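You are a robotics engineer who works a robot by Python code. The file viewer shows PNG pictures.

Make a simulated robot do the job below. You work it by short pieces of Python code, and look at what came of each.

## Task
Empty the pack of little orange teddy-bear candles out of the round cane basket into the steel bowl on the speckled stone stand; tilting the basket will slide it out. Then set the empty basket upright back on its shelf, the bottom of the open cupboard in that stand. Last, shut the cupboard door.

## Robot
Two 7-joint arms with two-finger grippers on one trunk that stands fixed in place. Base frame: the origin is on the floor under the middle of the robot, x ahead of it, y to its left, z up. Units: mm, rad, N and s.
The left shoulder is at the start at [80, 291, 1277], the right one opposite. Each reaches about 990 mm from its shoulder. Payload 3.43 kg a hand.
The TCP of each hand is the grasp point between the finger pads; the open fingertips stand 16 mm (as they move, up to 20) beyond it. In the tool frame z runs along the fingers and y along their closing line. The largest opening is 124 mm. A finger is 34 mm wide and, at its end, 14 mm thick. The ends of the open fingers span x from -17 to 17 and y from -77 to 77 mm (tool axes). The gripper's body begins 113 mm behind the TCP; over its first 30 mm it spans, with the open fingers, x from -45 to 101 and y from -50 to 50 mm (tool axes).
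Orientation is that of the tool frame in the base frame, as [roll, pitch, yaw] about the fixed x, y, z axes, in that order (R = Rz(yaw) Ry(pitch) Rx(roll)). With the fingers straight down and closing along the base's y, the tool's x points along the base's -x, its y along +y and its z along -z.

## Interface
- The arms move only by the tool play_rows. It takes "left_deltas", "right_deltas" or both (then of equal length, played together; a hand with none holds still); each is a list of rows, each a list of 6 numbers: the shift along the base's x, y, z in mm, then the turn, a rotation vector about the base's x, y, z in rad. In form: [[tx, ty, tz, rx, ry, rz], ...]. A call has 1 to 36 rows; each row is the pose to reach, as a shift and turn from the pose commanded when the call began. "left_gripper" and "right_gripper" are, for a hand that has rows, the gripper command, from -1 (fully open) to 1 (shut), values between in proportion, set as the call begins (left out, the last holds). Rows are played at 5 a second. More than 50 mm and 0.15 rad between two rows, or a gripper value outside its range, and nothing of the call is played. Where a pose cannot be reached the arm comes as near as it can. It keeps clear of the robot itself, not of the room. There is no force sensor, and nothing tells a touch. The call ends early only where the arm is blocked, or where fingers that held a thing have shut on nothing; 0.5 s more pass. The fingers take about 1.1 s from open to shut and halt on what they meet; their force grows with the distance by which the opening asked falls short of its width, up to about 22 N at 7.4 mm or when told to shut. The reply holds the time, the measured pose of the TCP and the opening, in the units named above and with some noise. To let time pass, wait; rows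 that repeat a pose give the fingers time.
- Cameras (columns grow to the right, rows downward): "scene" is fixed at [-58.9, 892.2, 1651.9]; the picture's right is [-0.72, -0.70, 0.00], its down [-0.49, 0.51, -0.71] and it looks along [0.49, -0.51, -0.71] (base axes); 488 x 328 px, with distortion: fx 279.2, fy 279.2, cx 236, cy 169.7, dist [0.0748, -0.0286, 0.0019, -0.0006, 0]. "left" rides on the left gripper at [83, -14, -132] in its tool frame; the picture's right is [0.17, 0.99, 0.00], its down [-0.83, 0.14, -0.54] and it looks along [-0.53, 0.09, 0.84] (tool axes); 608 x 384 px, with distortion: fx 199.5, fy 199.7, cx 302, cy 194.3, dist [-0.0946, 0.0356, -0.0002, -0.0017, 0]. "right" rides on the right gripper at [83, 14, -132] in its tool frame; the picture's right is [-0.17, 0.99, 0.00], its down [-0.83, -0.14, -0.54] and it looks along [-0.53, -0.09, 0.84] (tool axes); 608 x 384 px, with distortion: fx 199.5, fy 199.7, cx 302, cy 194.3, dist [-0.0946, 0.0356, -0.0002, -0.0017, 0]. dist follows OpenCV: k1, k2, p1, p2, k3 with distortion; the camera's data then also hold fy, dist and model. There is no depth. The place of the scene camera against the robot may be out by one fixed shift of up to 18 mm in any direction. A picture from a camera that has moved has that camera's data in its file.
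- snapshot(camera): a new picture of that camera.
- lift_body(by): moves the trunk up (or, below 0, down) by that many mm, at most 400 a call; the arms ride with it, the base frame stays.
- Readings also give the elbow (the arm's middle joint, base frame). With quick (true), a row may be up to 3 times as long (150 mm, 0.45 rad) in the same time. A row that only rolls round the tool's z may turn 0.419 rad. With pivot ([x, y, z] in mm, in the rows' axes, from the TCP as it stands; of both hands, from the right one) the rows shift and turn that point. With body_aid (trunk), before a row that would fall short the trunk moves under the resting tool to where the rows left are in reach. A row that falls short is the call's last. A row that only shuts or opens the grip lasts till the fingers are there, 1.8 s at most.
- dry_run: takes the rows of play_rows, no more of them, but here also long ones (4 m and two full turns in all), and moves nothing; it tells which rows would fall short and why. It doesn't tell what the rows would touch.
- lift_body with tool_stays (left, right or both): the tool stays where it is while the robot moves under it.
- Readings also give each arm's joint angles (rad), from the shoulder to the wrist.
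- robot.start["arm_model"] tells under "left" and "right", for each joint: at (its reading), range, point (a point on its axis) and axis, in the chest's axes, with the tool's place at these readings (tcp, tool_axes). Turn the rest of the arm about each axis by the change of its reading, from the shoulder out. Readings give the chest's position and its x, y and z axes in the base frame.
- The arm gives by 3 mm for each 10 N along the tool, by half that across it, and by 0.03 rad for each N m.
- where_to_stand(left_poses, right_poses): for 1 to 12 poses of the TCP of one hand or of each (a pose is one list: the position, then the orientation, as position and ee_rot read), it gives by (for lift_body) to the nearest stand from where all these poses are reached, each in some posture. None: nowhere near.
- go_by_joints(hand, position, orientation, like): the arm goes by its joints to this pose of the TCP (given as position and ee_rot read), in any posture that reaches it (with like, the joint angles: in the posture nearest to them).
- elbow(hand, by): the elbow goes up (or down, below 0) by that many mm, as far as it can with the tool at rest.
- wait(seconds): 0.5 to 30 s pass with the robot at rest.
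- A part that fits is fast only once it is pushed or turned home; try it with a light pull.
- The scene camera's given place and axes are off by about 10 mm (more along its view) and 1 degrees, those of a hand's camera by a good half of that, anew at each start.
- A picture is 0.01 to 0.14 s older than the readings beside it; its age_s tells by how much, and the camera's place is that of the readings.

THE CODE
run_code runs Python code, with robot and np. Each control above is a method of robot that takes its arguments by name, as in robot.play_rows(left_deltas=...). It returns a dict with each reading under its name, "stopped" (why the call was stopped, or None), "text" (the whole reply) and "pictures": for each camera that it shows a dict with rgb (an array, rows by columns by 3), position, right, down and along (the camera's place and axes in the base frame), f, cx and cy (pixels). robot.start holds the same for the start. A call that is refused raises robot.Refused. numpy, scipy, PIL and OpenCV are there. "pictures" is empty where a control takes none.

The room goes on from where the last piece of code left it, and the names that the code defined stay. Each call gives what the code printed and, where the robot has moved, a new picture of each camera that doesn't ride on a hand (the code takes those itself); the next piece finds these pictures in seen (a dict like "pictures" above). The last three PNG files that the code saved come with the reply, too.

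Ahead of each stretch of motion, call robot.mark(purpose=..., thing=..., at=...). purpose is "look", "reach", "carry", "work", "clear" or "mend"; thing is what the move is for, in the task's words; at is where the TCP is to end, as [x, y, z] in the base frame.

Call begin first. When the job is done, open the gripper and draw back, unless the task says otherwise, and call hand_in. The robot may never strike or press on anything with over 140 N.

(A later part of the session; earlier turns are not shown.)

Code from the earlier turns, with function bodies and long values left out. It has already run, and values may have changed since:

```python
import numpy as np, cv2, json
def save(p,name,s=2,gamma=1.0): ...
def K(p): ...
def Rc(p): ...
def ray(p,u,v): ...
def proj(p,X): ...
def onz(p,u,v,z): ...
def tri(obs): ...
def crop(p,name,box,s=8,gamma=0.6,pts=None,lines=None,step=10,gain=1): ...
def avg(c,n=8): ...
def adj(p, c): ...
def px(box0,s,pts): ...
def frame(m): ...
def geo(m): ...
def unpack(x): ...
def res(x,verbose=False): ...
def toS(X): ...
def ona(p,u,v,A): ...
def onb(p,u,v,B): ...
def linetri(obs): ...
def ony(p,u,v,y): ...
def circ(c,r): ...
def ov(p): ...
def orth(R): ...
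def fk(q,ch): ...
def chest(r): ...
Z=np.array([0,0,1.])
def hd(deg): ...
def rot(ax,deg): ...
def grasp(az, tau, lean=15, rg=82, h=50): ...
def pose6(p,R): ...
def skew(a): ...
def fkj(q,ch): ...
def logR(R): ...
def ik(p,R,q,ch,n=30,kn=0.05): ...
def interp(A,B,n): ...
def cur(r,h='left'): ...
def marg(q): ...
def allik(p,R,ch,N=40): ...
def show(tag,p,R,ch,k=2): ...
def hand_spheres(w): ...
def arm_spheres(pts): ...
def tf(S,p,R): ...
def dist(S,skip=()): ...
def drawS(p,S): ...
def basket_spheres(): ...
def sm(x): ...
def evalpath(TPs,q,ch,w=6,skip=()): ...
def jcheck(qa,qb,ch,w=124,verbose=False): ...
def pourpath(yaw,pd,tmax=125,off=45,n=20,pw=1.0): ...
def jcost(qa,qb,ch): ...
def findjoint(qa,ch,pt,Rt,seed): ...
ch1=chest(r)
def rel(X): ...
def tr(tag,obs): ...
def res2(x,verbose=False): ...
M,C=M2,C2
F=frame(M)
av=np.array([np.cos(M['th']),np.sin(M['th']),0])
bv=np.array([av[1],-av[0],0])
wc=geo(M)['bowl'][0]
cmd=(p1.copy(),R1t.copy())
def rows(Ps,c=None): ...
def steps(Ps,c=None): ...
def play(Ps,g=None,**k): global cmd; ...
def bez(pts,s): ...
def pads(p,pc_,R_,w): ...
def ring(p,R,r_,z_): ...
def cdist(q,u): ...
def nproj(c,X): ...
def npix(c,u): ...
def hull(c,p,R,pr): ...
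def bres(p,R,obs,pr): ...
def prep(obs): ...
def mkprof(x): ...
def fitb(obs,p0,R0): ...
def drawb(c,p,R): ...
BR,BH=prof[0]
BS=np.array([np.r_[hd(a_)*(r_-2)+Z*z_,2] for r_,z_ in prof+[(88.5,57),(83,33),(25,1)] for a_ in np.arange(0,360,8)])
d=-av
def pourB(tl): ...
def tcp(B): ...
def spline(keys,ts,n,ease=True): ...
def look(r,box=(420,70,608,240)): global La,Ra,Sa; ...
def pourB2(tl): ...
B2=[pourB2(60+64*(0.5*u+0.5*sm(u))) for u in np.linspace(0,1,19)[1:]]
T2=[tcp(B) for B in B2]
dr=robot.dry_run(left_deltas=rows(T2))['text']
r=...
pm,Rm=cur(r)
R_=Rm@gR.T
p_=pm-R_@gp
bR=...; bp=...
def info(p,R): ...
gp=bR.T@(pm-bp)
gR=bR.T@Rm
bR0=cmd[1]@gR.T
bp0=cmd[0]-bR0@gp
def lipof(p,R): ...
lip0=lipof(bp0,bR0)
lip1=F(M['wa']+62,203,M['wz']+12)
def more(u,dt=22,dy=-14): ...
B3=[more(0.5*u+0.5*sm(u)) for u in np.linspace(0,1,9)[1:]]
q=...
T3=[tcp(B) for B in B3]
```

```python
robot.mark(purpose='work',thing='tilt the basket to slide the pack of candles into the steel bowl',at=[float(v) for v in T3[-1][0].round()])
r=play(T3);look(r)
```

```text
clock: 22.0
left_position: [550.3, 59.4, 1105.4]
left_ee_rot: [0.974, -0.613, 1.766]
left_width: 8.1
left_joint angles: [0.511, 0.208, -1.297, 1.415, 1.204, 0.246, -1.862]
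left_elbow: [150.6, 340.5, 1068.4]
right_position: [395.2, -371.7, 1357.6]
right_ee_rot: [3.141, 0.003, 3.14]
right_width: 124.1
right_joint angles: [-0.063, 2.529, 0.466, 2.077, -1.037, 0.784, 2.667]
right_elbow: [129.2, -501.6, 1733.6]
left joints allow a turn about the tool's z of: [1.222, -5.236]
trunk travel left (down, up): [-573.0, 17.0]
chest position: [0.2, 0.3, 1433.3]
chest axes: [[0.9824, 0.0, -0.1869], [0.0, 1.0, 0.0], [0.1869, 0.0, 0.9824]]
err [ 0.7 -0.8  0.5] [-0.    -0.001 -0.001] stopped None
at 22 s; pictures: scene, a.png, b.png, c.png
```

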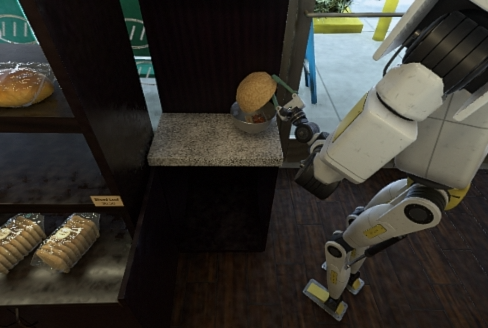

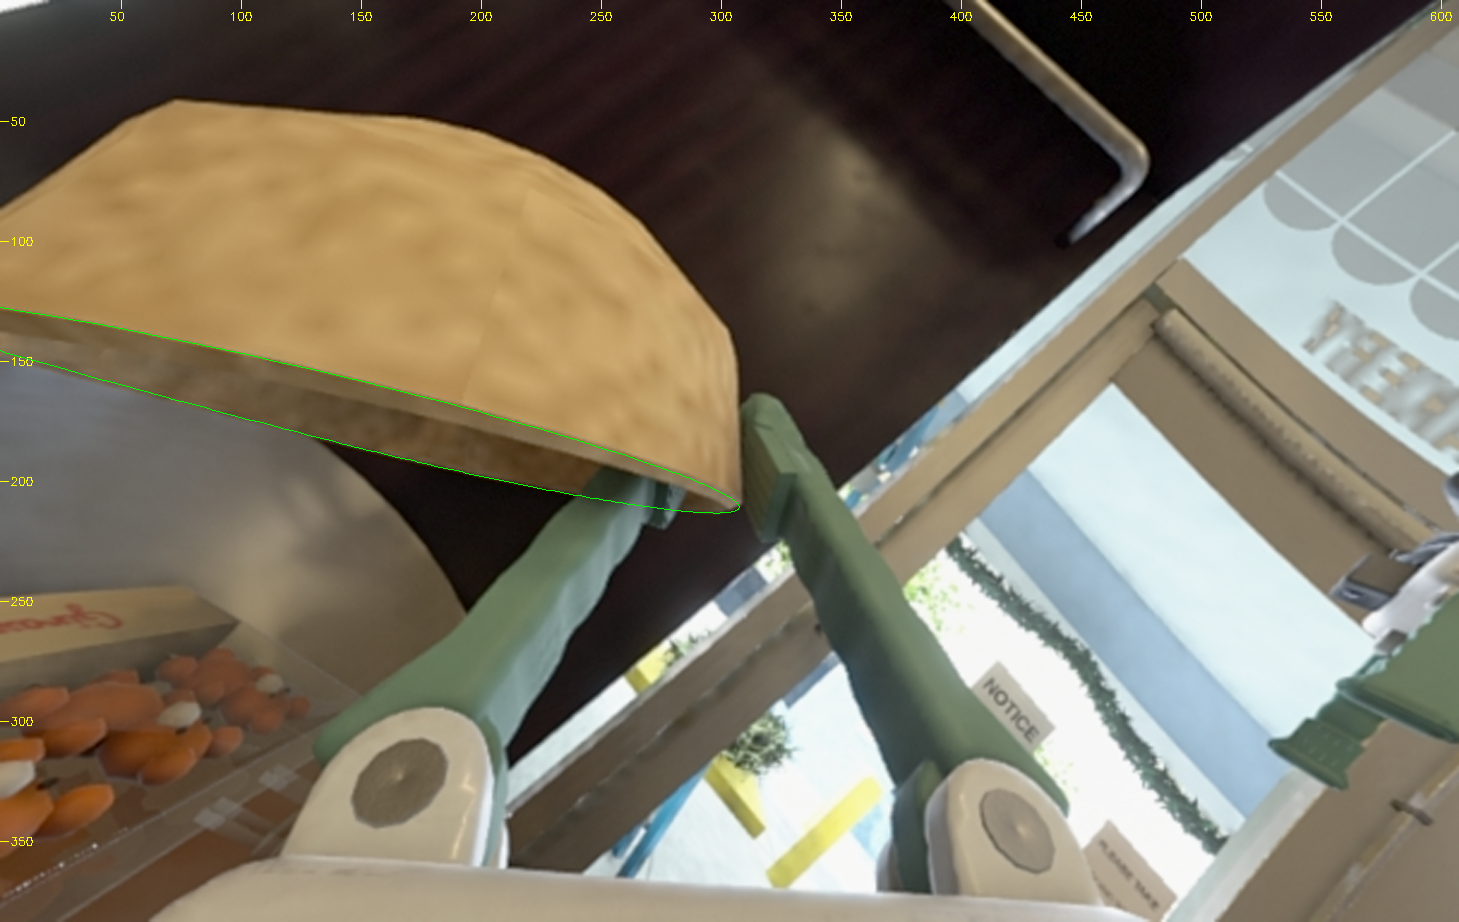

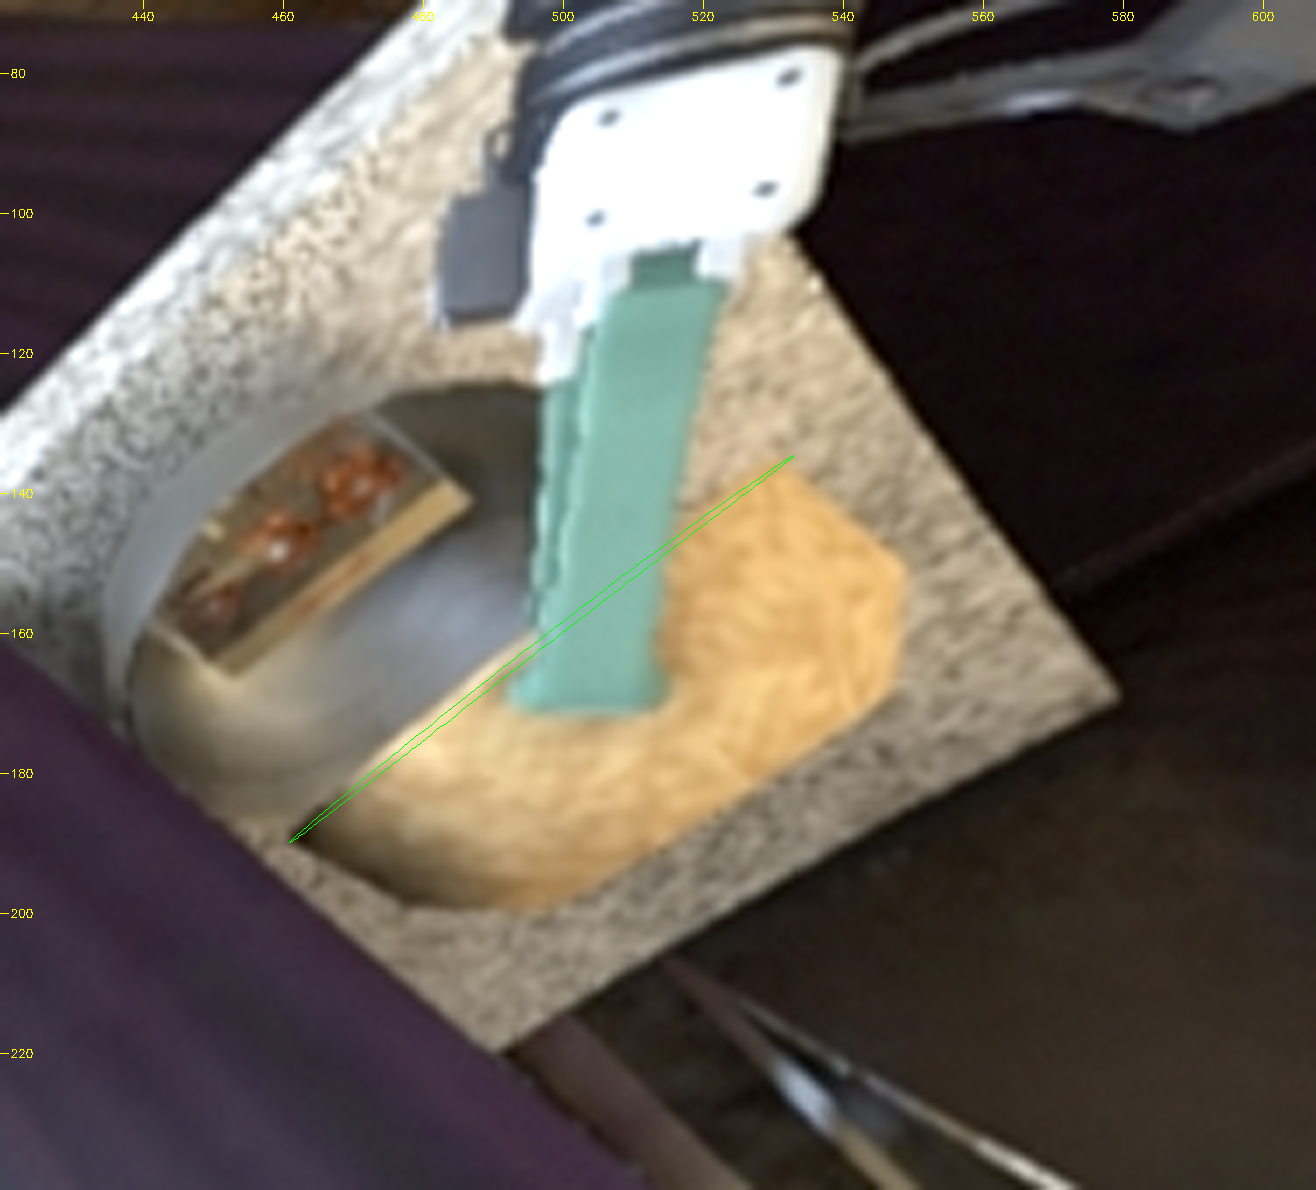

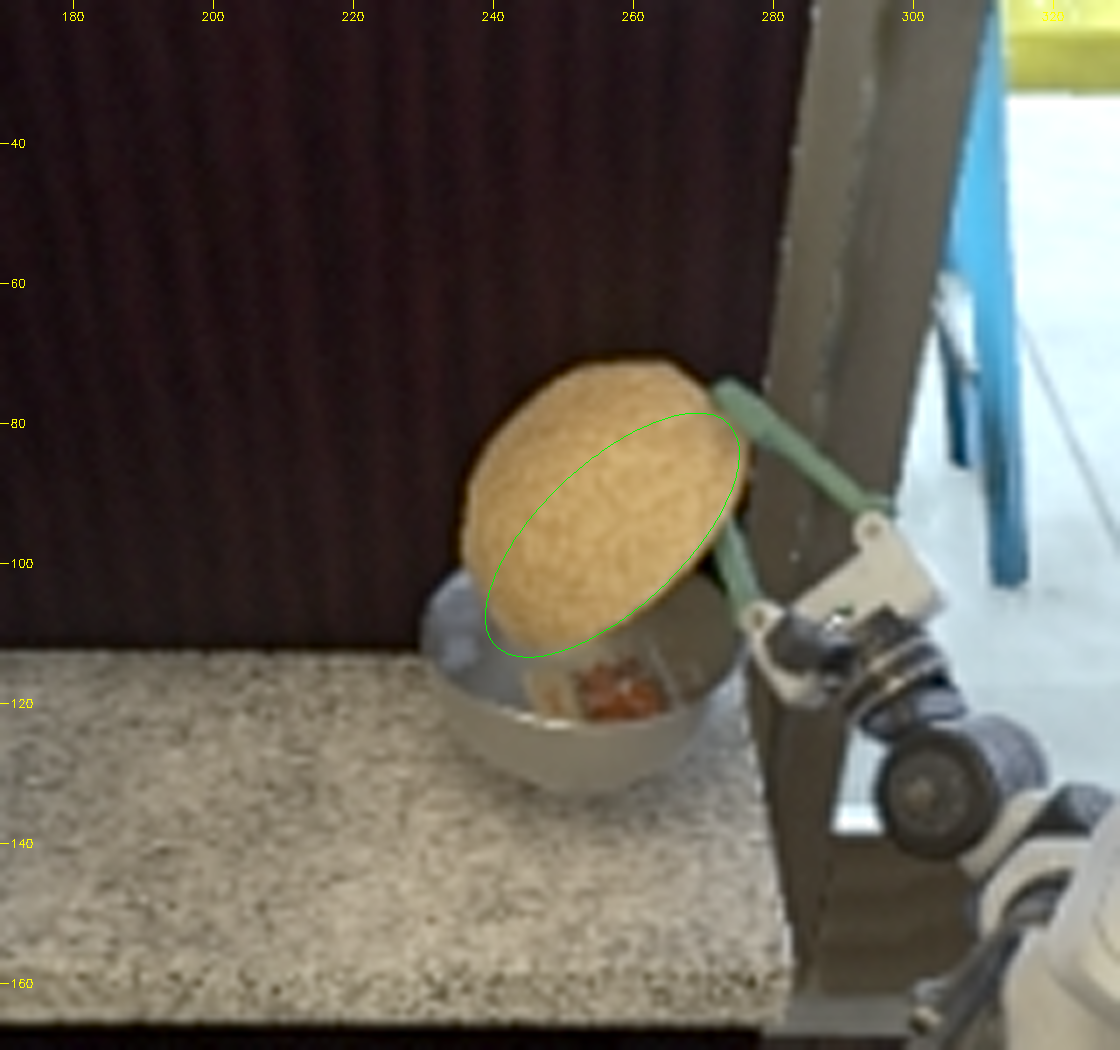

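```python
bR0=cmd[1]@gR.T;bp0=cmd[0]-bR0@gp
tl0=np.degrees(np.arccos(bR0[2,2]));ax0=np.cross(Z,bR0[:,2]);Y0=rot(ax0,-tl0)@bR0;yaw0=np.degrees(np.arctan2(Y0[1,0],Y0[0,0]))
c0=bp0+bR0@(Z*40);print(tl0,yaw0,toS(c0),gp,gR[:,2])
HS8=hand_spheres(8)
def backpath(yend,ypw,tend,aend=320,n=34,zend=745):
    out=[]
    for u in np.linspace(0,1,n+1)[1:]:
        s=0.5*u+0.5*sm(u)
        c=bez([c0,F(250,185,1110),F(aend+50,0,1090),F(aend+40,-190,1060),F(aend,-150,900),F(aend,-150,zend)],s)
        v=min(1,s/tend);tl=tl0*(1-(0.55*sm(v)+0.45*(1-(1-v)**1.6)))
        T=rot(ax0,tl)@rot(Z,yaw0+(yend-yaw0)*sm(s**ypw));out.append((c-T@(Z*40),T))
    return out
qn=np.array(r['left_joint angles'])
for yend in (-20,0,15):
    for ypw in (1,1.5):
        for tend in (0.7,0.85,1):
            Bs=backpath(yend,ypw,tend);Ts=[tcp(B) for B in Bs];Q,e,D=evalpath(Ts,qn,ch1,8)
            DB={};[DB.__setitem__(k,min(DB.get(k,1e9),v)) for B in Bs for k,v in dist(tf(BS,*B)).items()]
            print(yend,ypw,tend,'e %.0f m %.2f trav %.1f j6 %.2f j5 %.2f'%(e,min(marg(q) for q in Q),np.abs(np.diff(Q,axis=0)).sum(),Q[:,5].min(),Q[:,4].max()),min(D,key=D.get),round(min(D.values())),{k:round(v) for k,v in DB.items() if v<80},steps(Ts),Q[-1].round(2))
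for a_,b_ in ((270,170),(200,160),(300,200)):
    for yw in (-20,0): print(a_,b_,yw,robot.where_to_stand(left_poses=[pose6(*tcp((F(a_,b_,107),rot(Z,yw))))])['text'])
```

```text
140.31508252644997 -66.63084971830901 [ 125.815  204.159 1062.841] [-30.116  78.938  55.45 ] [ 0.715  0.209 -0.667]
-20 1 0.7 e 0 m 0.31 trav 11.6 j6 -0.72 j5 1.16 bowl 33 {'slab': 60, 'back': 11, 'bowl': 18} (np.float64(36.7), np.float64(0.166)) [ 0.19  0.89 -0.61  1.15 -0.03  0.02  1.06]
-20 1 0.85 e 0 m 0.31 trav 10.6 j6 -0.57 j5 1.16 bowl 32 {'slab': 60, 'back': 11, 'bowl': 18} (np.float64(34.9), np.float64(0.143)) [ 0.22  0.91 -0.69  1.15  0.02  0.02  1.11]
-20 1 1 e 0 m 0.31 trav 9.8 j6 -0.42 j5 1.16 bowl 31 {'slab': 60, 'back': 11, 'bowl': 19} (np.float64(33.4), np.float64(0.126)) [ 0.23  0.92 -0.7   1.15  0.02  0.02  1.11]
-20 1.5 0.7 e 0 m 0.31 trav 12.2 j6 -0.80 j5 1.16 bowl 33 {'slab': 60, 'back': 11, 'bowl': 17} (np.float64(36.0), np.float64(0.163)) [ 0.15  0.84 -0.46  1.15 -0.11  0.02  0.96]
-20 1.5 0.85 e 0 m 0.31 trav 10.9 j6 -0.68 j5 1.16 bowl 32 {'slab': 60, 'back': 11, 'bowl': 18} (np.float64(34.2), np.float64(0.141)) [ 0.21  0.91 -0.66  1.15  0.    0.02  1.09]
-20 1.5 1 e 0 m 0.31 trav 10.1 j6 -0.56 j5 1.16 bowl 31 {'slab': 60, 'back': 11, 'bowl': 19} (np.float64(32.7), np.float64(0.125)) [ 0.23  0.92 -0.71  1.15  0.03  0.02  1.12]
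0 1 0.7 e 0 m 0.31 trav 11.5 j6 -0.66 j5 1.16 bowl 33 {'slab': 60, 'back': 11, 'bowl': 18} (np.float64(37.3), np.float64(0.17)) [ 0.1   0.87 -0.65  1.35  0.23 -0.36  1.23]
0 1 0.85 e 0 m 0.31 trav 10.0 j6 -0.50 j5 1.16 bowl 32 {'slab': 60, 'back': 11, 'bowl': 18} (np.float64(35.7), np.float64(0.15)) [ 0.1   0.87 -0.66  1.35  0.23 -0.37  1.24]
0 1 1 e 0 m 0.31 trav 9.0 j6 -0.50 j5 1.16 bowl 31 {'slab': 60, 'back': 11, 'bowl': 19} (np.float64(34.4), np.float64(0.134)) [ 0.08  0.85 -0.61  1.35  0.21 -0.36  1.21]
0 1.5 0.7 e 0 m 0.31 trav 12.5 j6 -0.78 j5 1.16 bowl 33 {'slab': 60, 'back': 11, 'bowl': 17} (np.float64(36.6), np.float64(0.165)) [ 0.05  0.81 -0.52  1.35  0.18 -0.35  1.15]
0 1.5 0.85 e 0 m 0.31 trav 10.7 j6 -0.65 j5 1.16 bowl 32 {'slab': 60, 'back': 11, 'bowl': 18} (np.float64(34.9), np.float64(0.145)) [ 0.11  0.88 -0.68  1.35  0.24 -0.37  1.25]
0 1.5 1 e 0 m 0.31 trav 9.5 j6 -0.51 j5 1.16 bowl 31 {'slab': 60, 'back': 11, 'bowl': 19} (np.float64(33.5), np.float64(0.133)) [ 0.1   0.87 -0.66  1.35  0.23 -0.37  1.24]
15 1 0.7 e 0 m 0.31 trav 11.6 j6 -0.77 j5 1.16 bowl 33 {'slab': 60, 'back': 11, 'bowl': 18} (np.float64(37.7), np.float64(0.175)) [ 0.09  0.8  -0.69  1.43  0.41 -0.64  1.28]
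15 1 0.85 e 0 m 0.31 trav 10.2 j6 -0.77 j5 1.16 bowl 32 {'slab': 60, 'back': 11, 'bowl': 18} (np.float64(36.2), np.float64(0.156)) [ 0.07  0.78 -0.64  1.43  0.4  -0.63  1.24]
15 1 1 e 0 m 0.31 trav 8.7 j6 -0.71 j5 1.16 bowl 31 {'slab': 60, 'back': 11, 'bowl': 19} (np.float64(35.0), np.float64(0.141)) [ 0.02  0.71 -0.5   1.43  0.37 -0.6   1.13]
15 1.5 0.7 e 0 m 0.31 trav 12.8 j6 -0.76 j5 1.16 bowl 33 {'slab': 60, 'back': 11, 'bowl': 17} (np.float64(37.0), np.float64(0.167)) [ 0.06  0.76 -0.6   1.43  0.39 -0.62  1.21]
15 1.5 0.85 e 0 m 0.31 trav 10.8 j6 -0.72 j5 1.16 bowl 32 {'slab': 60, 'back': 11, 'bowl': 18} (np.float64(35.4), np.float64(0.151)) [ 0.1   0.8  -0.7   1.43  0.41 -0.64  1.29]
15 1.5 1 e 0 m 0.31 trav 9.3 j6 -0.69 j5 1.16 bowl 31 {'slab': 60, 'back': 11, 'bowl': 19} (np.float64(34.1), np.float64(0.141)) [ 0.06  0.77 -0.61  1.43  0.4  -0.63  1.22]
270 170 -20 by: -500.0
270 170 0 by: -500.0
200 160 -20 by: -500.0
200 160 0 by: -500.0
300 200 -20 by: -500.0
300 200 0 by: -500.0
at 22 s; pictures: scene
```

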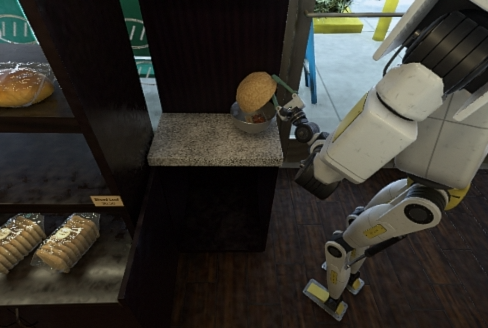

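```python
def backpath(yend,ypw,tend,aend=300,n=34,zend=735):
    out=[]
    for u in np.linspace(0,1,n+1)[1:]:
        s=0.5*u+0.5*sm(u)
        c=bez([c0,F(215,180,1150),F(aend+60,0,1090),F(aend+50,-200,1060),F(aend,-150,900),F(aend,-150,zend)],s)
        v=min(1,s/tend);tl=tl0*(1-(0.55*sm(v)+0.45*(1-(1-v)**1.6)))
        T=rot(ax0,tl)@rot(Z,yaw0+(yend-yaw0)*sm(s**ypw));out.append((c-T@(Z*40),T))
    return out
Bs=backpath(-5,1,0.97,n=32);Ts=[tcp(B) for B in Bs];Q,e,D=evalpath(Ts,qn,ch1,8)
DB={};[DB.__setitem__(k,min(DB.get(k,1e9),v)) for B in Bs for k,v in dist(tf(BS,*B)).items()]
print(e,{k:round(v) for k,v in D.items()},{k:round(v) for k,v in DB.items()},steps(Ts),Q[-1])
dr=robot.dry_run(left_deltas=rows(Ts))['text'];print(dr)
if 'every row' in dr and min(D.values())>25 and DB['bowl']>25 and DB['slab']>45 and steps(Ts)[1]<0.149:
    robot.mark(purpose='carry',thing='empty basket to the bottom of the cupboard',at=[float(v) for v in Ts[-1][0].round()])
    r=play(Ts);look(r)
    crop(Sa,'c.png',(100,0,488,328),3.6,gamma=0.6,gain=1.2,step=20)
```

```text
7.008127344043915e-13 {'slab': 78, 'back': 122, 'side': 191, 'bread': 269, 'wallR': 120, 'wallL': 323, 'floor': 710, 'door': 160, 'bowl': 36} {'slab': 61, 'back': 12, 'side': 146, 'bread': 191, 'wallR': 211, 'wallL': 190, 'floor': 597, 'door': 105, 'bowl': 30} (np.float64(37.3), np.float64(0.143)) [ 0.107  0.879 -0.707  1.325  0.237 -0.282  1.219]
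every row is in reach
clock: 28.8
left_position: [448.6, 572.3, 749.9]
left_ee_rot: [-3.072, 0.838, -2.843]
left_width: 8.0
left_joint angles: [0.234, 0.946, -0.974, 1.307, 0.326, -0.314, 1.361]
left_elbow: [48.6, 586.9, 1183.8]
right_position: [395.2, -371.6, 1357.5]
right_ee_rot: [3.141, 0.003, 3.14]
right_width: 124.1
right_joint angles: [-0.068, 2.531, 0.466, 2.075, -1.035, 0.782, 2.667]
right_elbow: [126.9, -502.0, 1736.9]
left joints allow a turn about the tool's z of: [5.061, -2.793]
trunk travel left (down, up): [-573.0, 17.0]
chest position: [-1.2, -0.1, 1434.2]
chest axes: [[0.9829, 0.0, -0.1842], [0.0, 1.0, -0.0001], [0.1842, 0.0001, 0.9829]]
err [-0.5  1.  -0.6] [0.006 0.001 0.003] stopped None
at 29 s; pictures: scene, a.png, b.png, c.png
```

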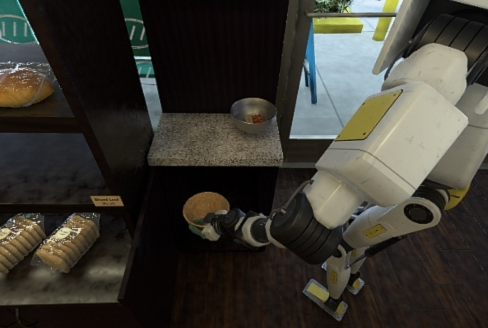

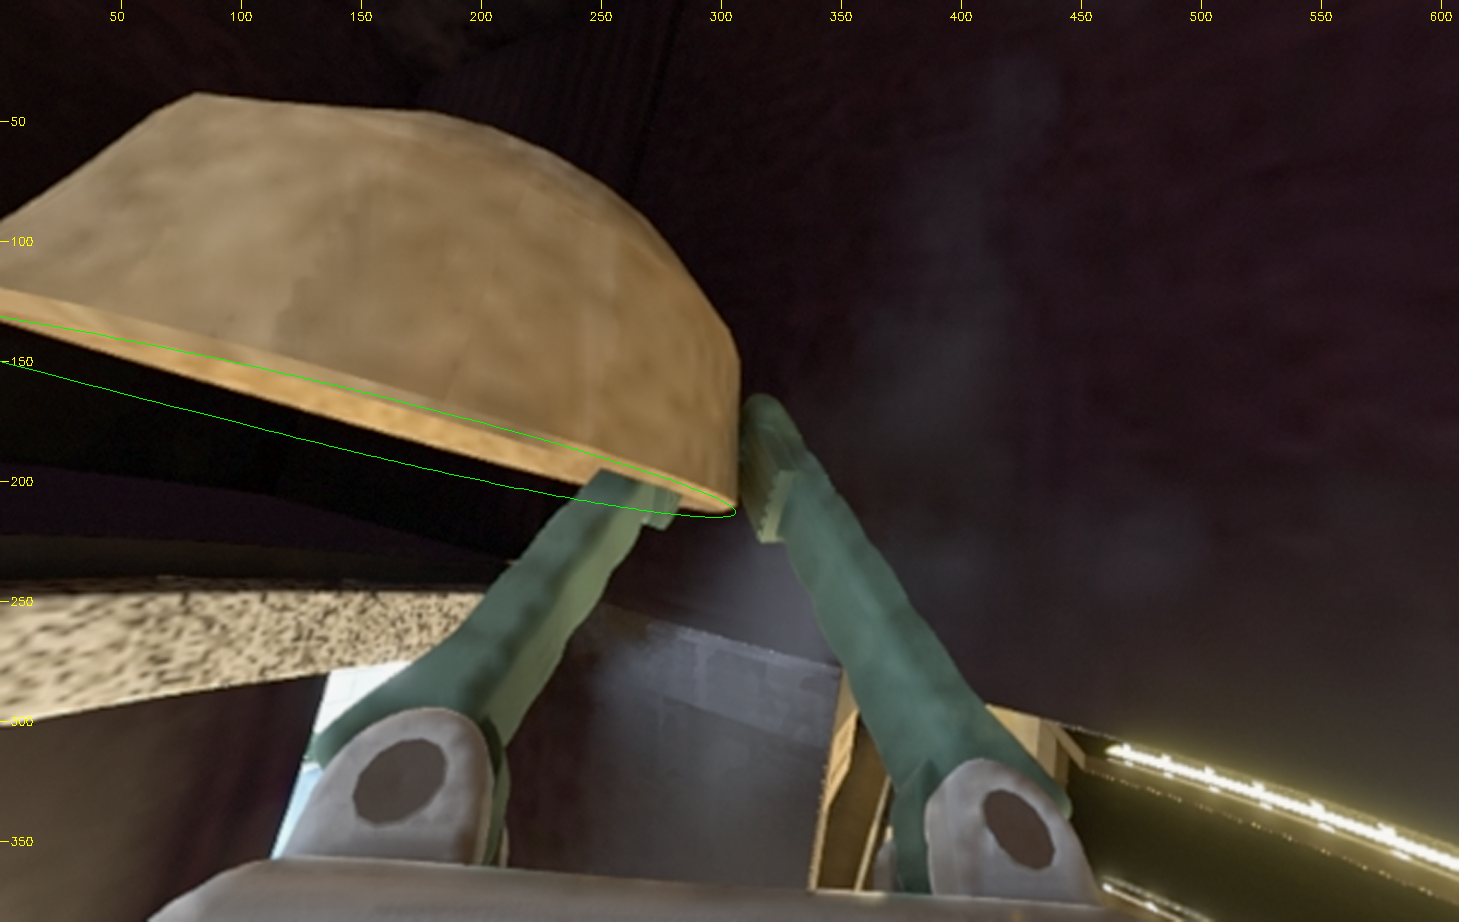

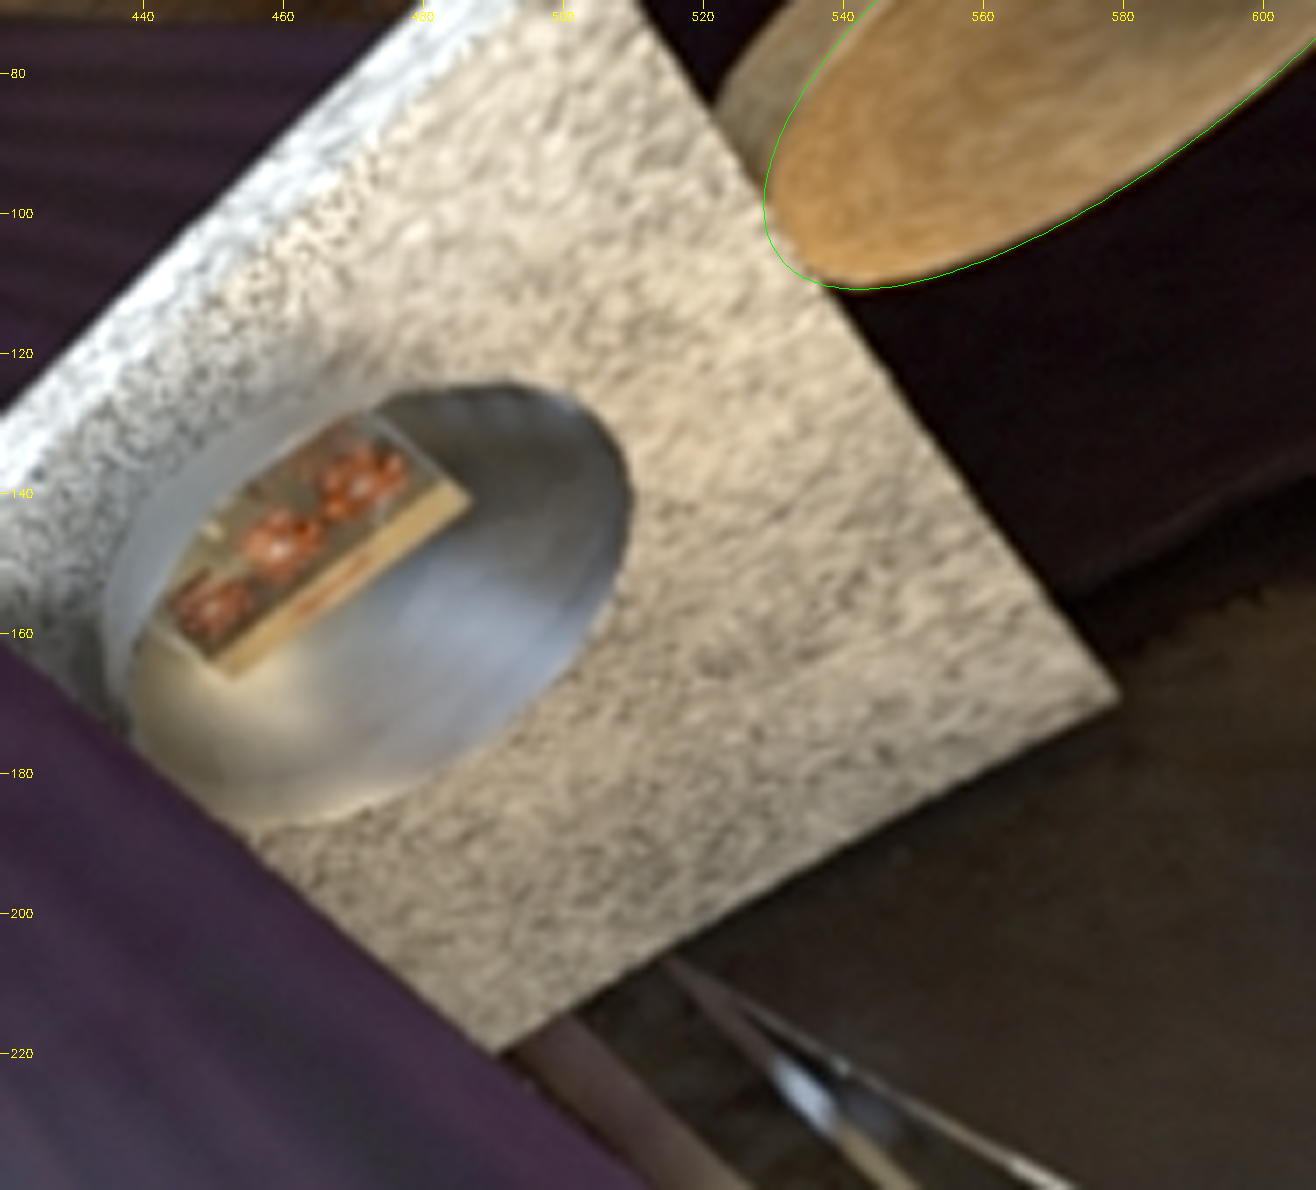

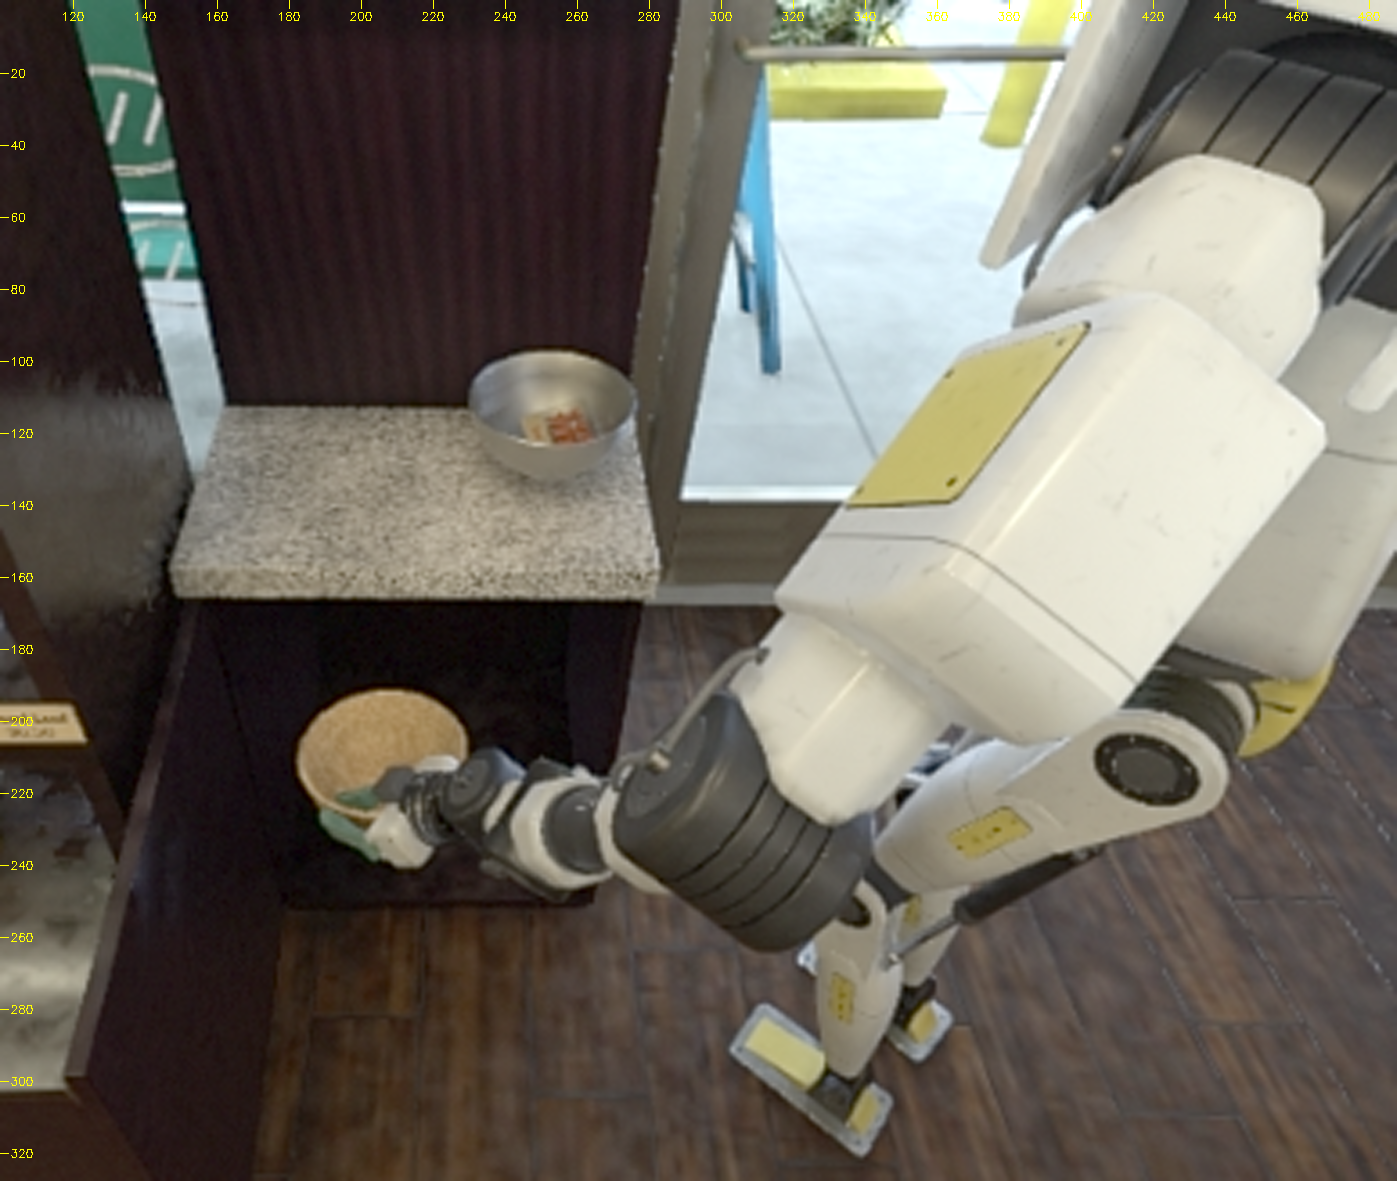

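```python
L6=avg('left',6)
robot.mark(purpose='carry',thing='empty basket to the bottom of the cupboard',at=[float(v) for v in tcp((F(270,190,107),rot(Z,-10)))[0].round()])
r=robot.lift_body(by=-330);print(r['text'])
ch2=chest(r);print('pitch',np.degrees(np.arcsin(ch2[1][0,2])))
look(r);L7=avg('left',6);R7=avg('right',6)
crop(Ra,'b.png',(0,0,608,384),2.2,gamma=0.6,step=50)
crop(Sa,'c.png',(100,0,488,328),3.6,gamma=0.6,gain=1.2,step=20)
```

```text
clock: 33.2
left_position: [448.6, 571.0, 421.8]
left_ee_rot: [-3.061, 0.837, -2.836]
left_width: 8.0
left_joint angles: [0.182, 0.749, -0.237, 1.499, 0.171, -0.213, 0.955]
left_elbow: [9.0, 545.0, 828.2]
right_position: [395.8, -372.0, 1029.0]
right_ee_rot: [-3.14, -0.003, 3.14]
right_width: 124.1
right_joint angles: [0.634, 2.379, 0.52, 2.344, -1.147, 0.827, 2.773]
right_elbow: [154.9, -544.8, 1384.2]
trunk travel left (down, up): [-243.0, 347.0]
chest position: [97.2, 1.1, 1106.1]
chest axes: [[0.7848, 0.0, -0.6198], [0.0, 1.0, 0.0], [0.6198, 0.0, 0.7848]]
pitch 38.30010371948345
at 33 s; pictures: scene, a.png, b.png, c.png
```

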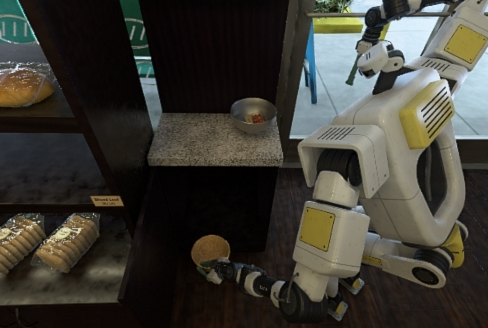

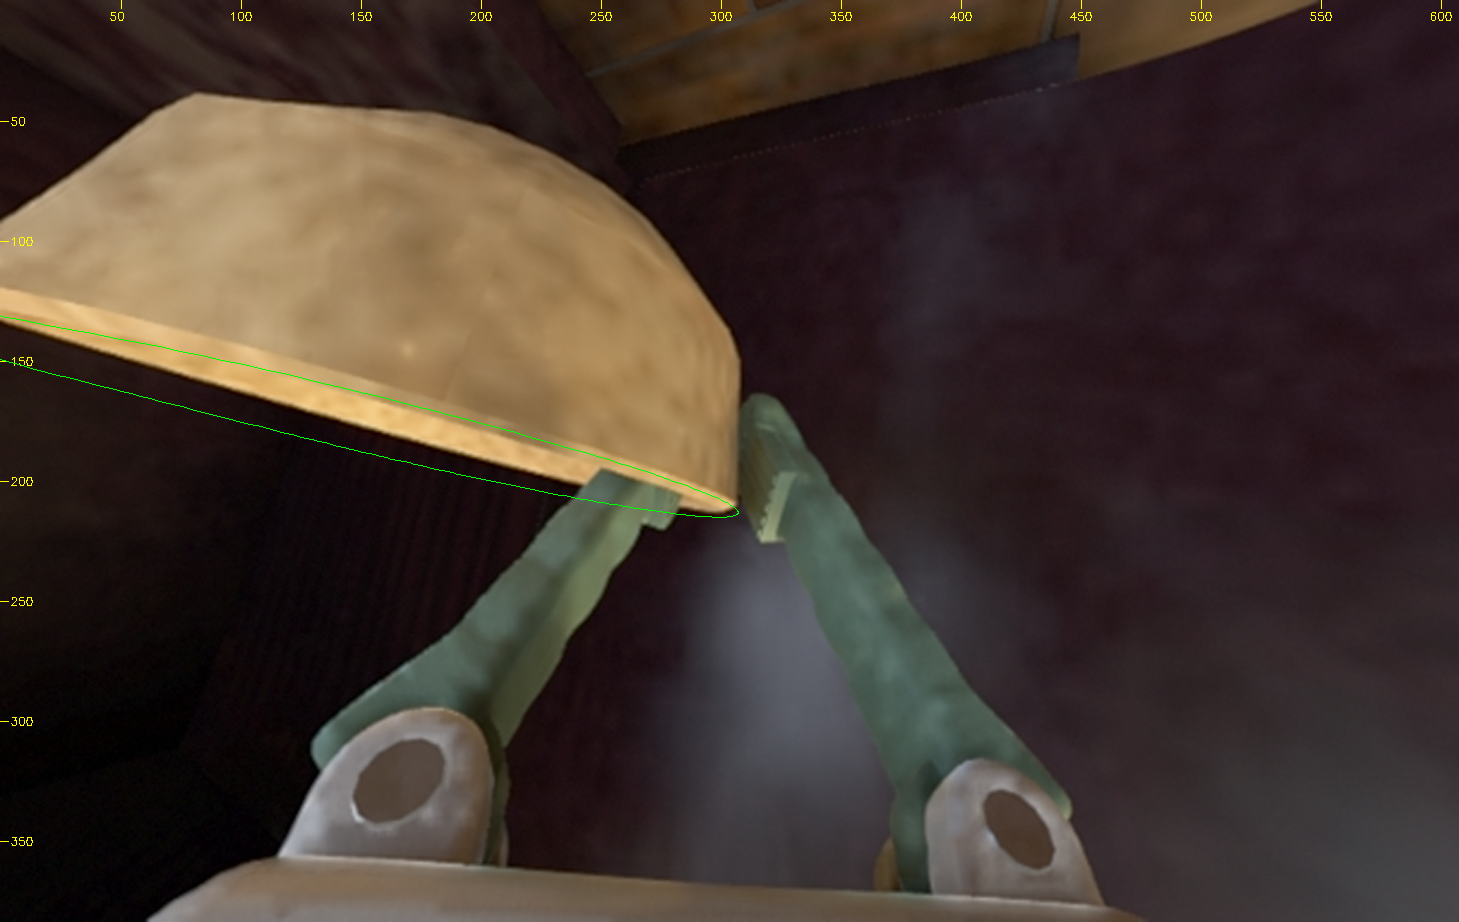

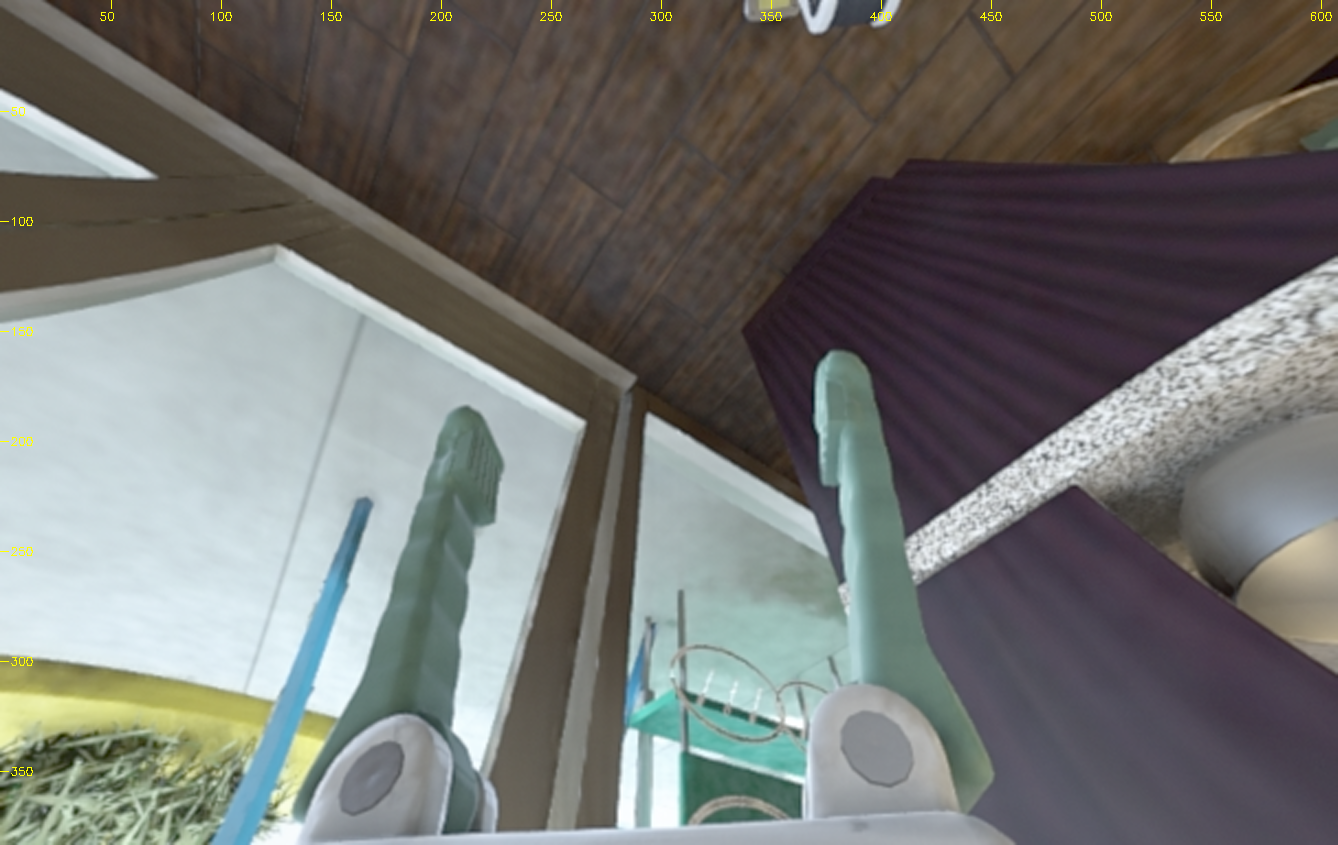

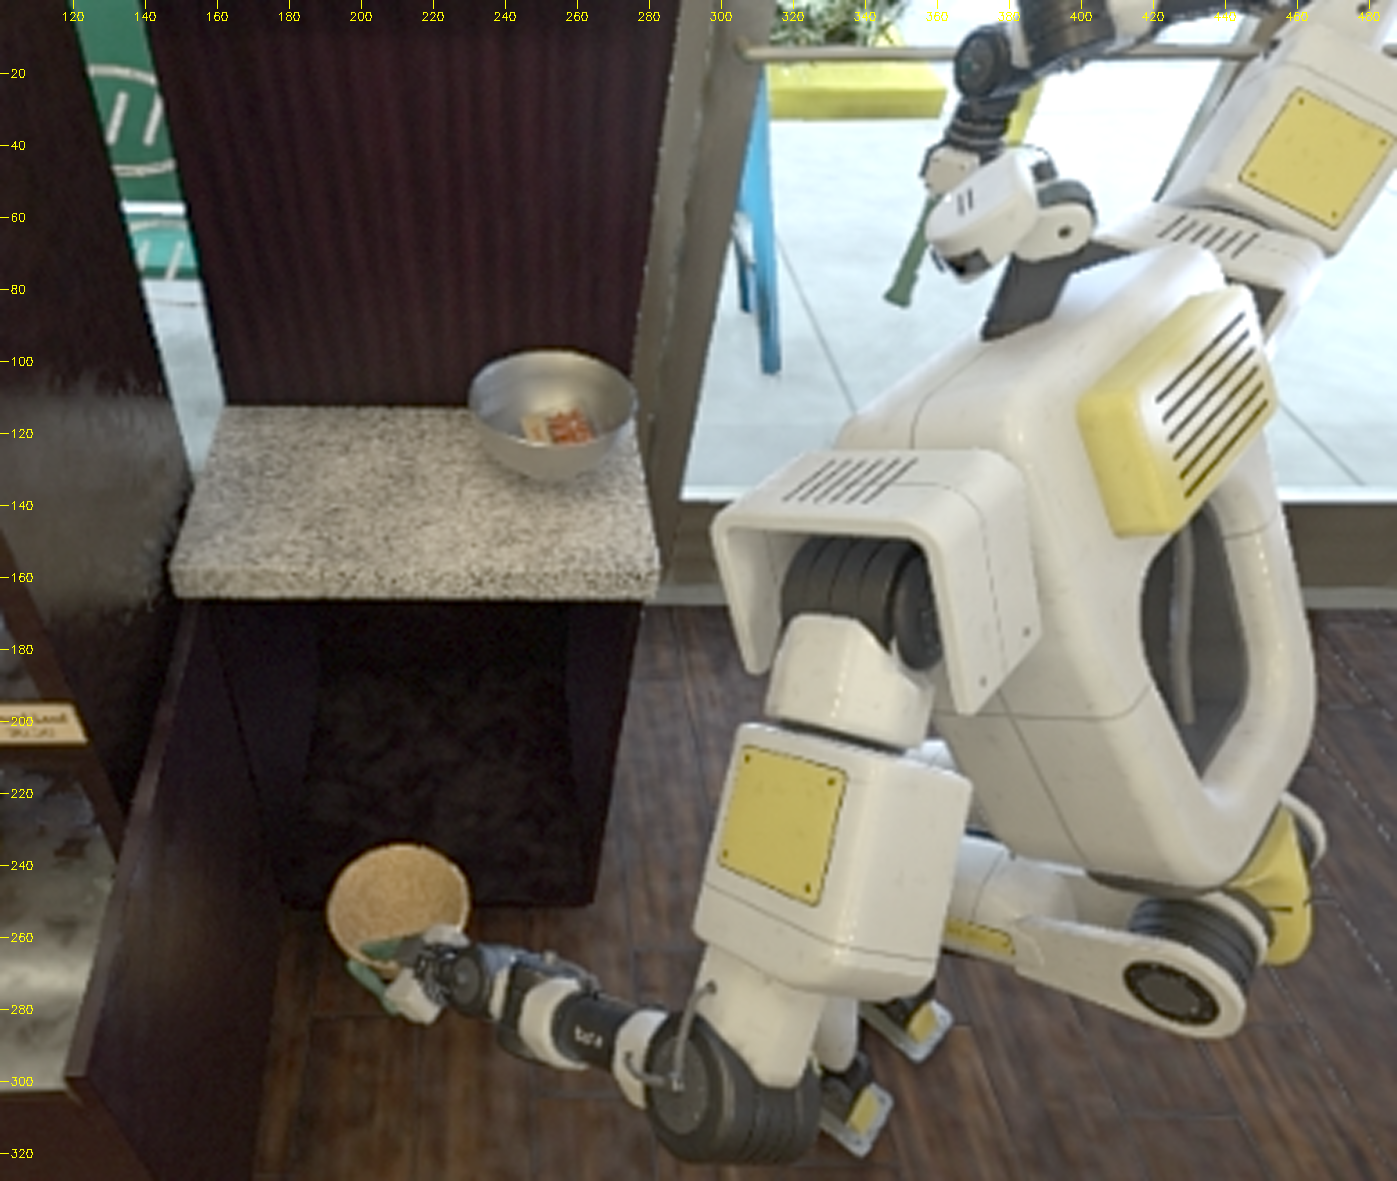

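```python
print('shoulder cover',ony(Sa,298,143,330),'head',ony(Sa,357,63,50))
r7=r
pm,Rm=cur(r);R_=Rm@gR.T;p_=pm-R_@gp
L7a=adj(L7,C[1]);R7a=adj(R7,C[2]);g=geo(M)
crop(L7a,'a.png',(150,0,330,110),8,gamma=.6,gain=3,lines=[proj(L7a,np.linspace(g['fL'],g['fL']-av*300,10)),proj(L7a,np.linspace(g['hB'],g['dB'],30))],pts=proj(L7a,np.array([g['fL'],g['hB']])))
crop(R7a,'b.png',(320,50,450,170),8,gamma=.6,gain=2,pts=proj(R7a,np.array([g['cRb'],g['toe'],g['back0']])))
crop(Sa,'c.png',(180,225,250,290),14,gamma=.7,gain=1.5,lines=drawb(Sa,p_,R_)[:1])
```

```text
shoulder cover [ 231.931  330.    1133.543] head [ 249.534   50.    1268.299]
at 33 s; pictures: a.png, b.png, c.png
```

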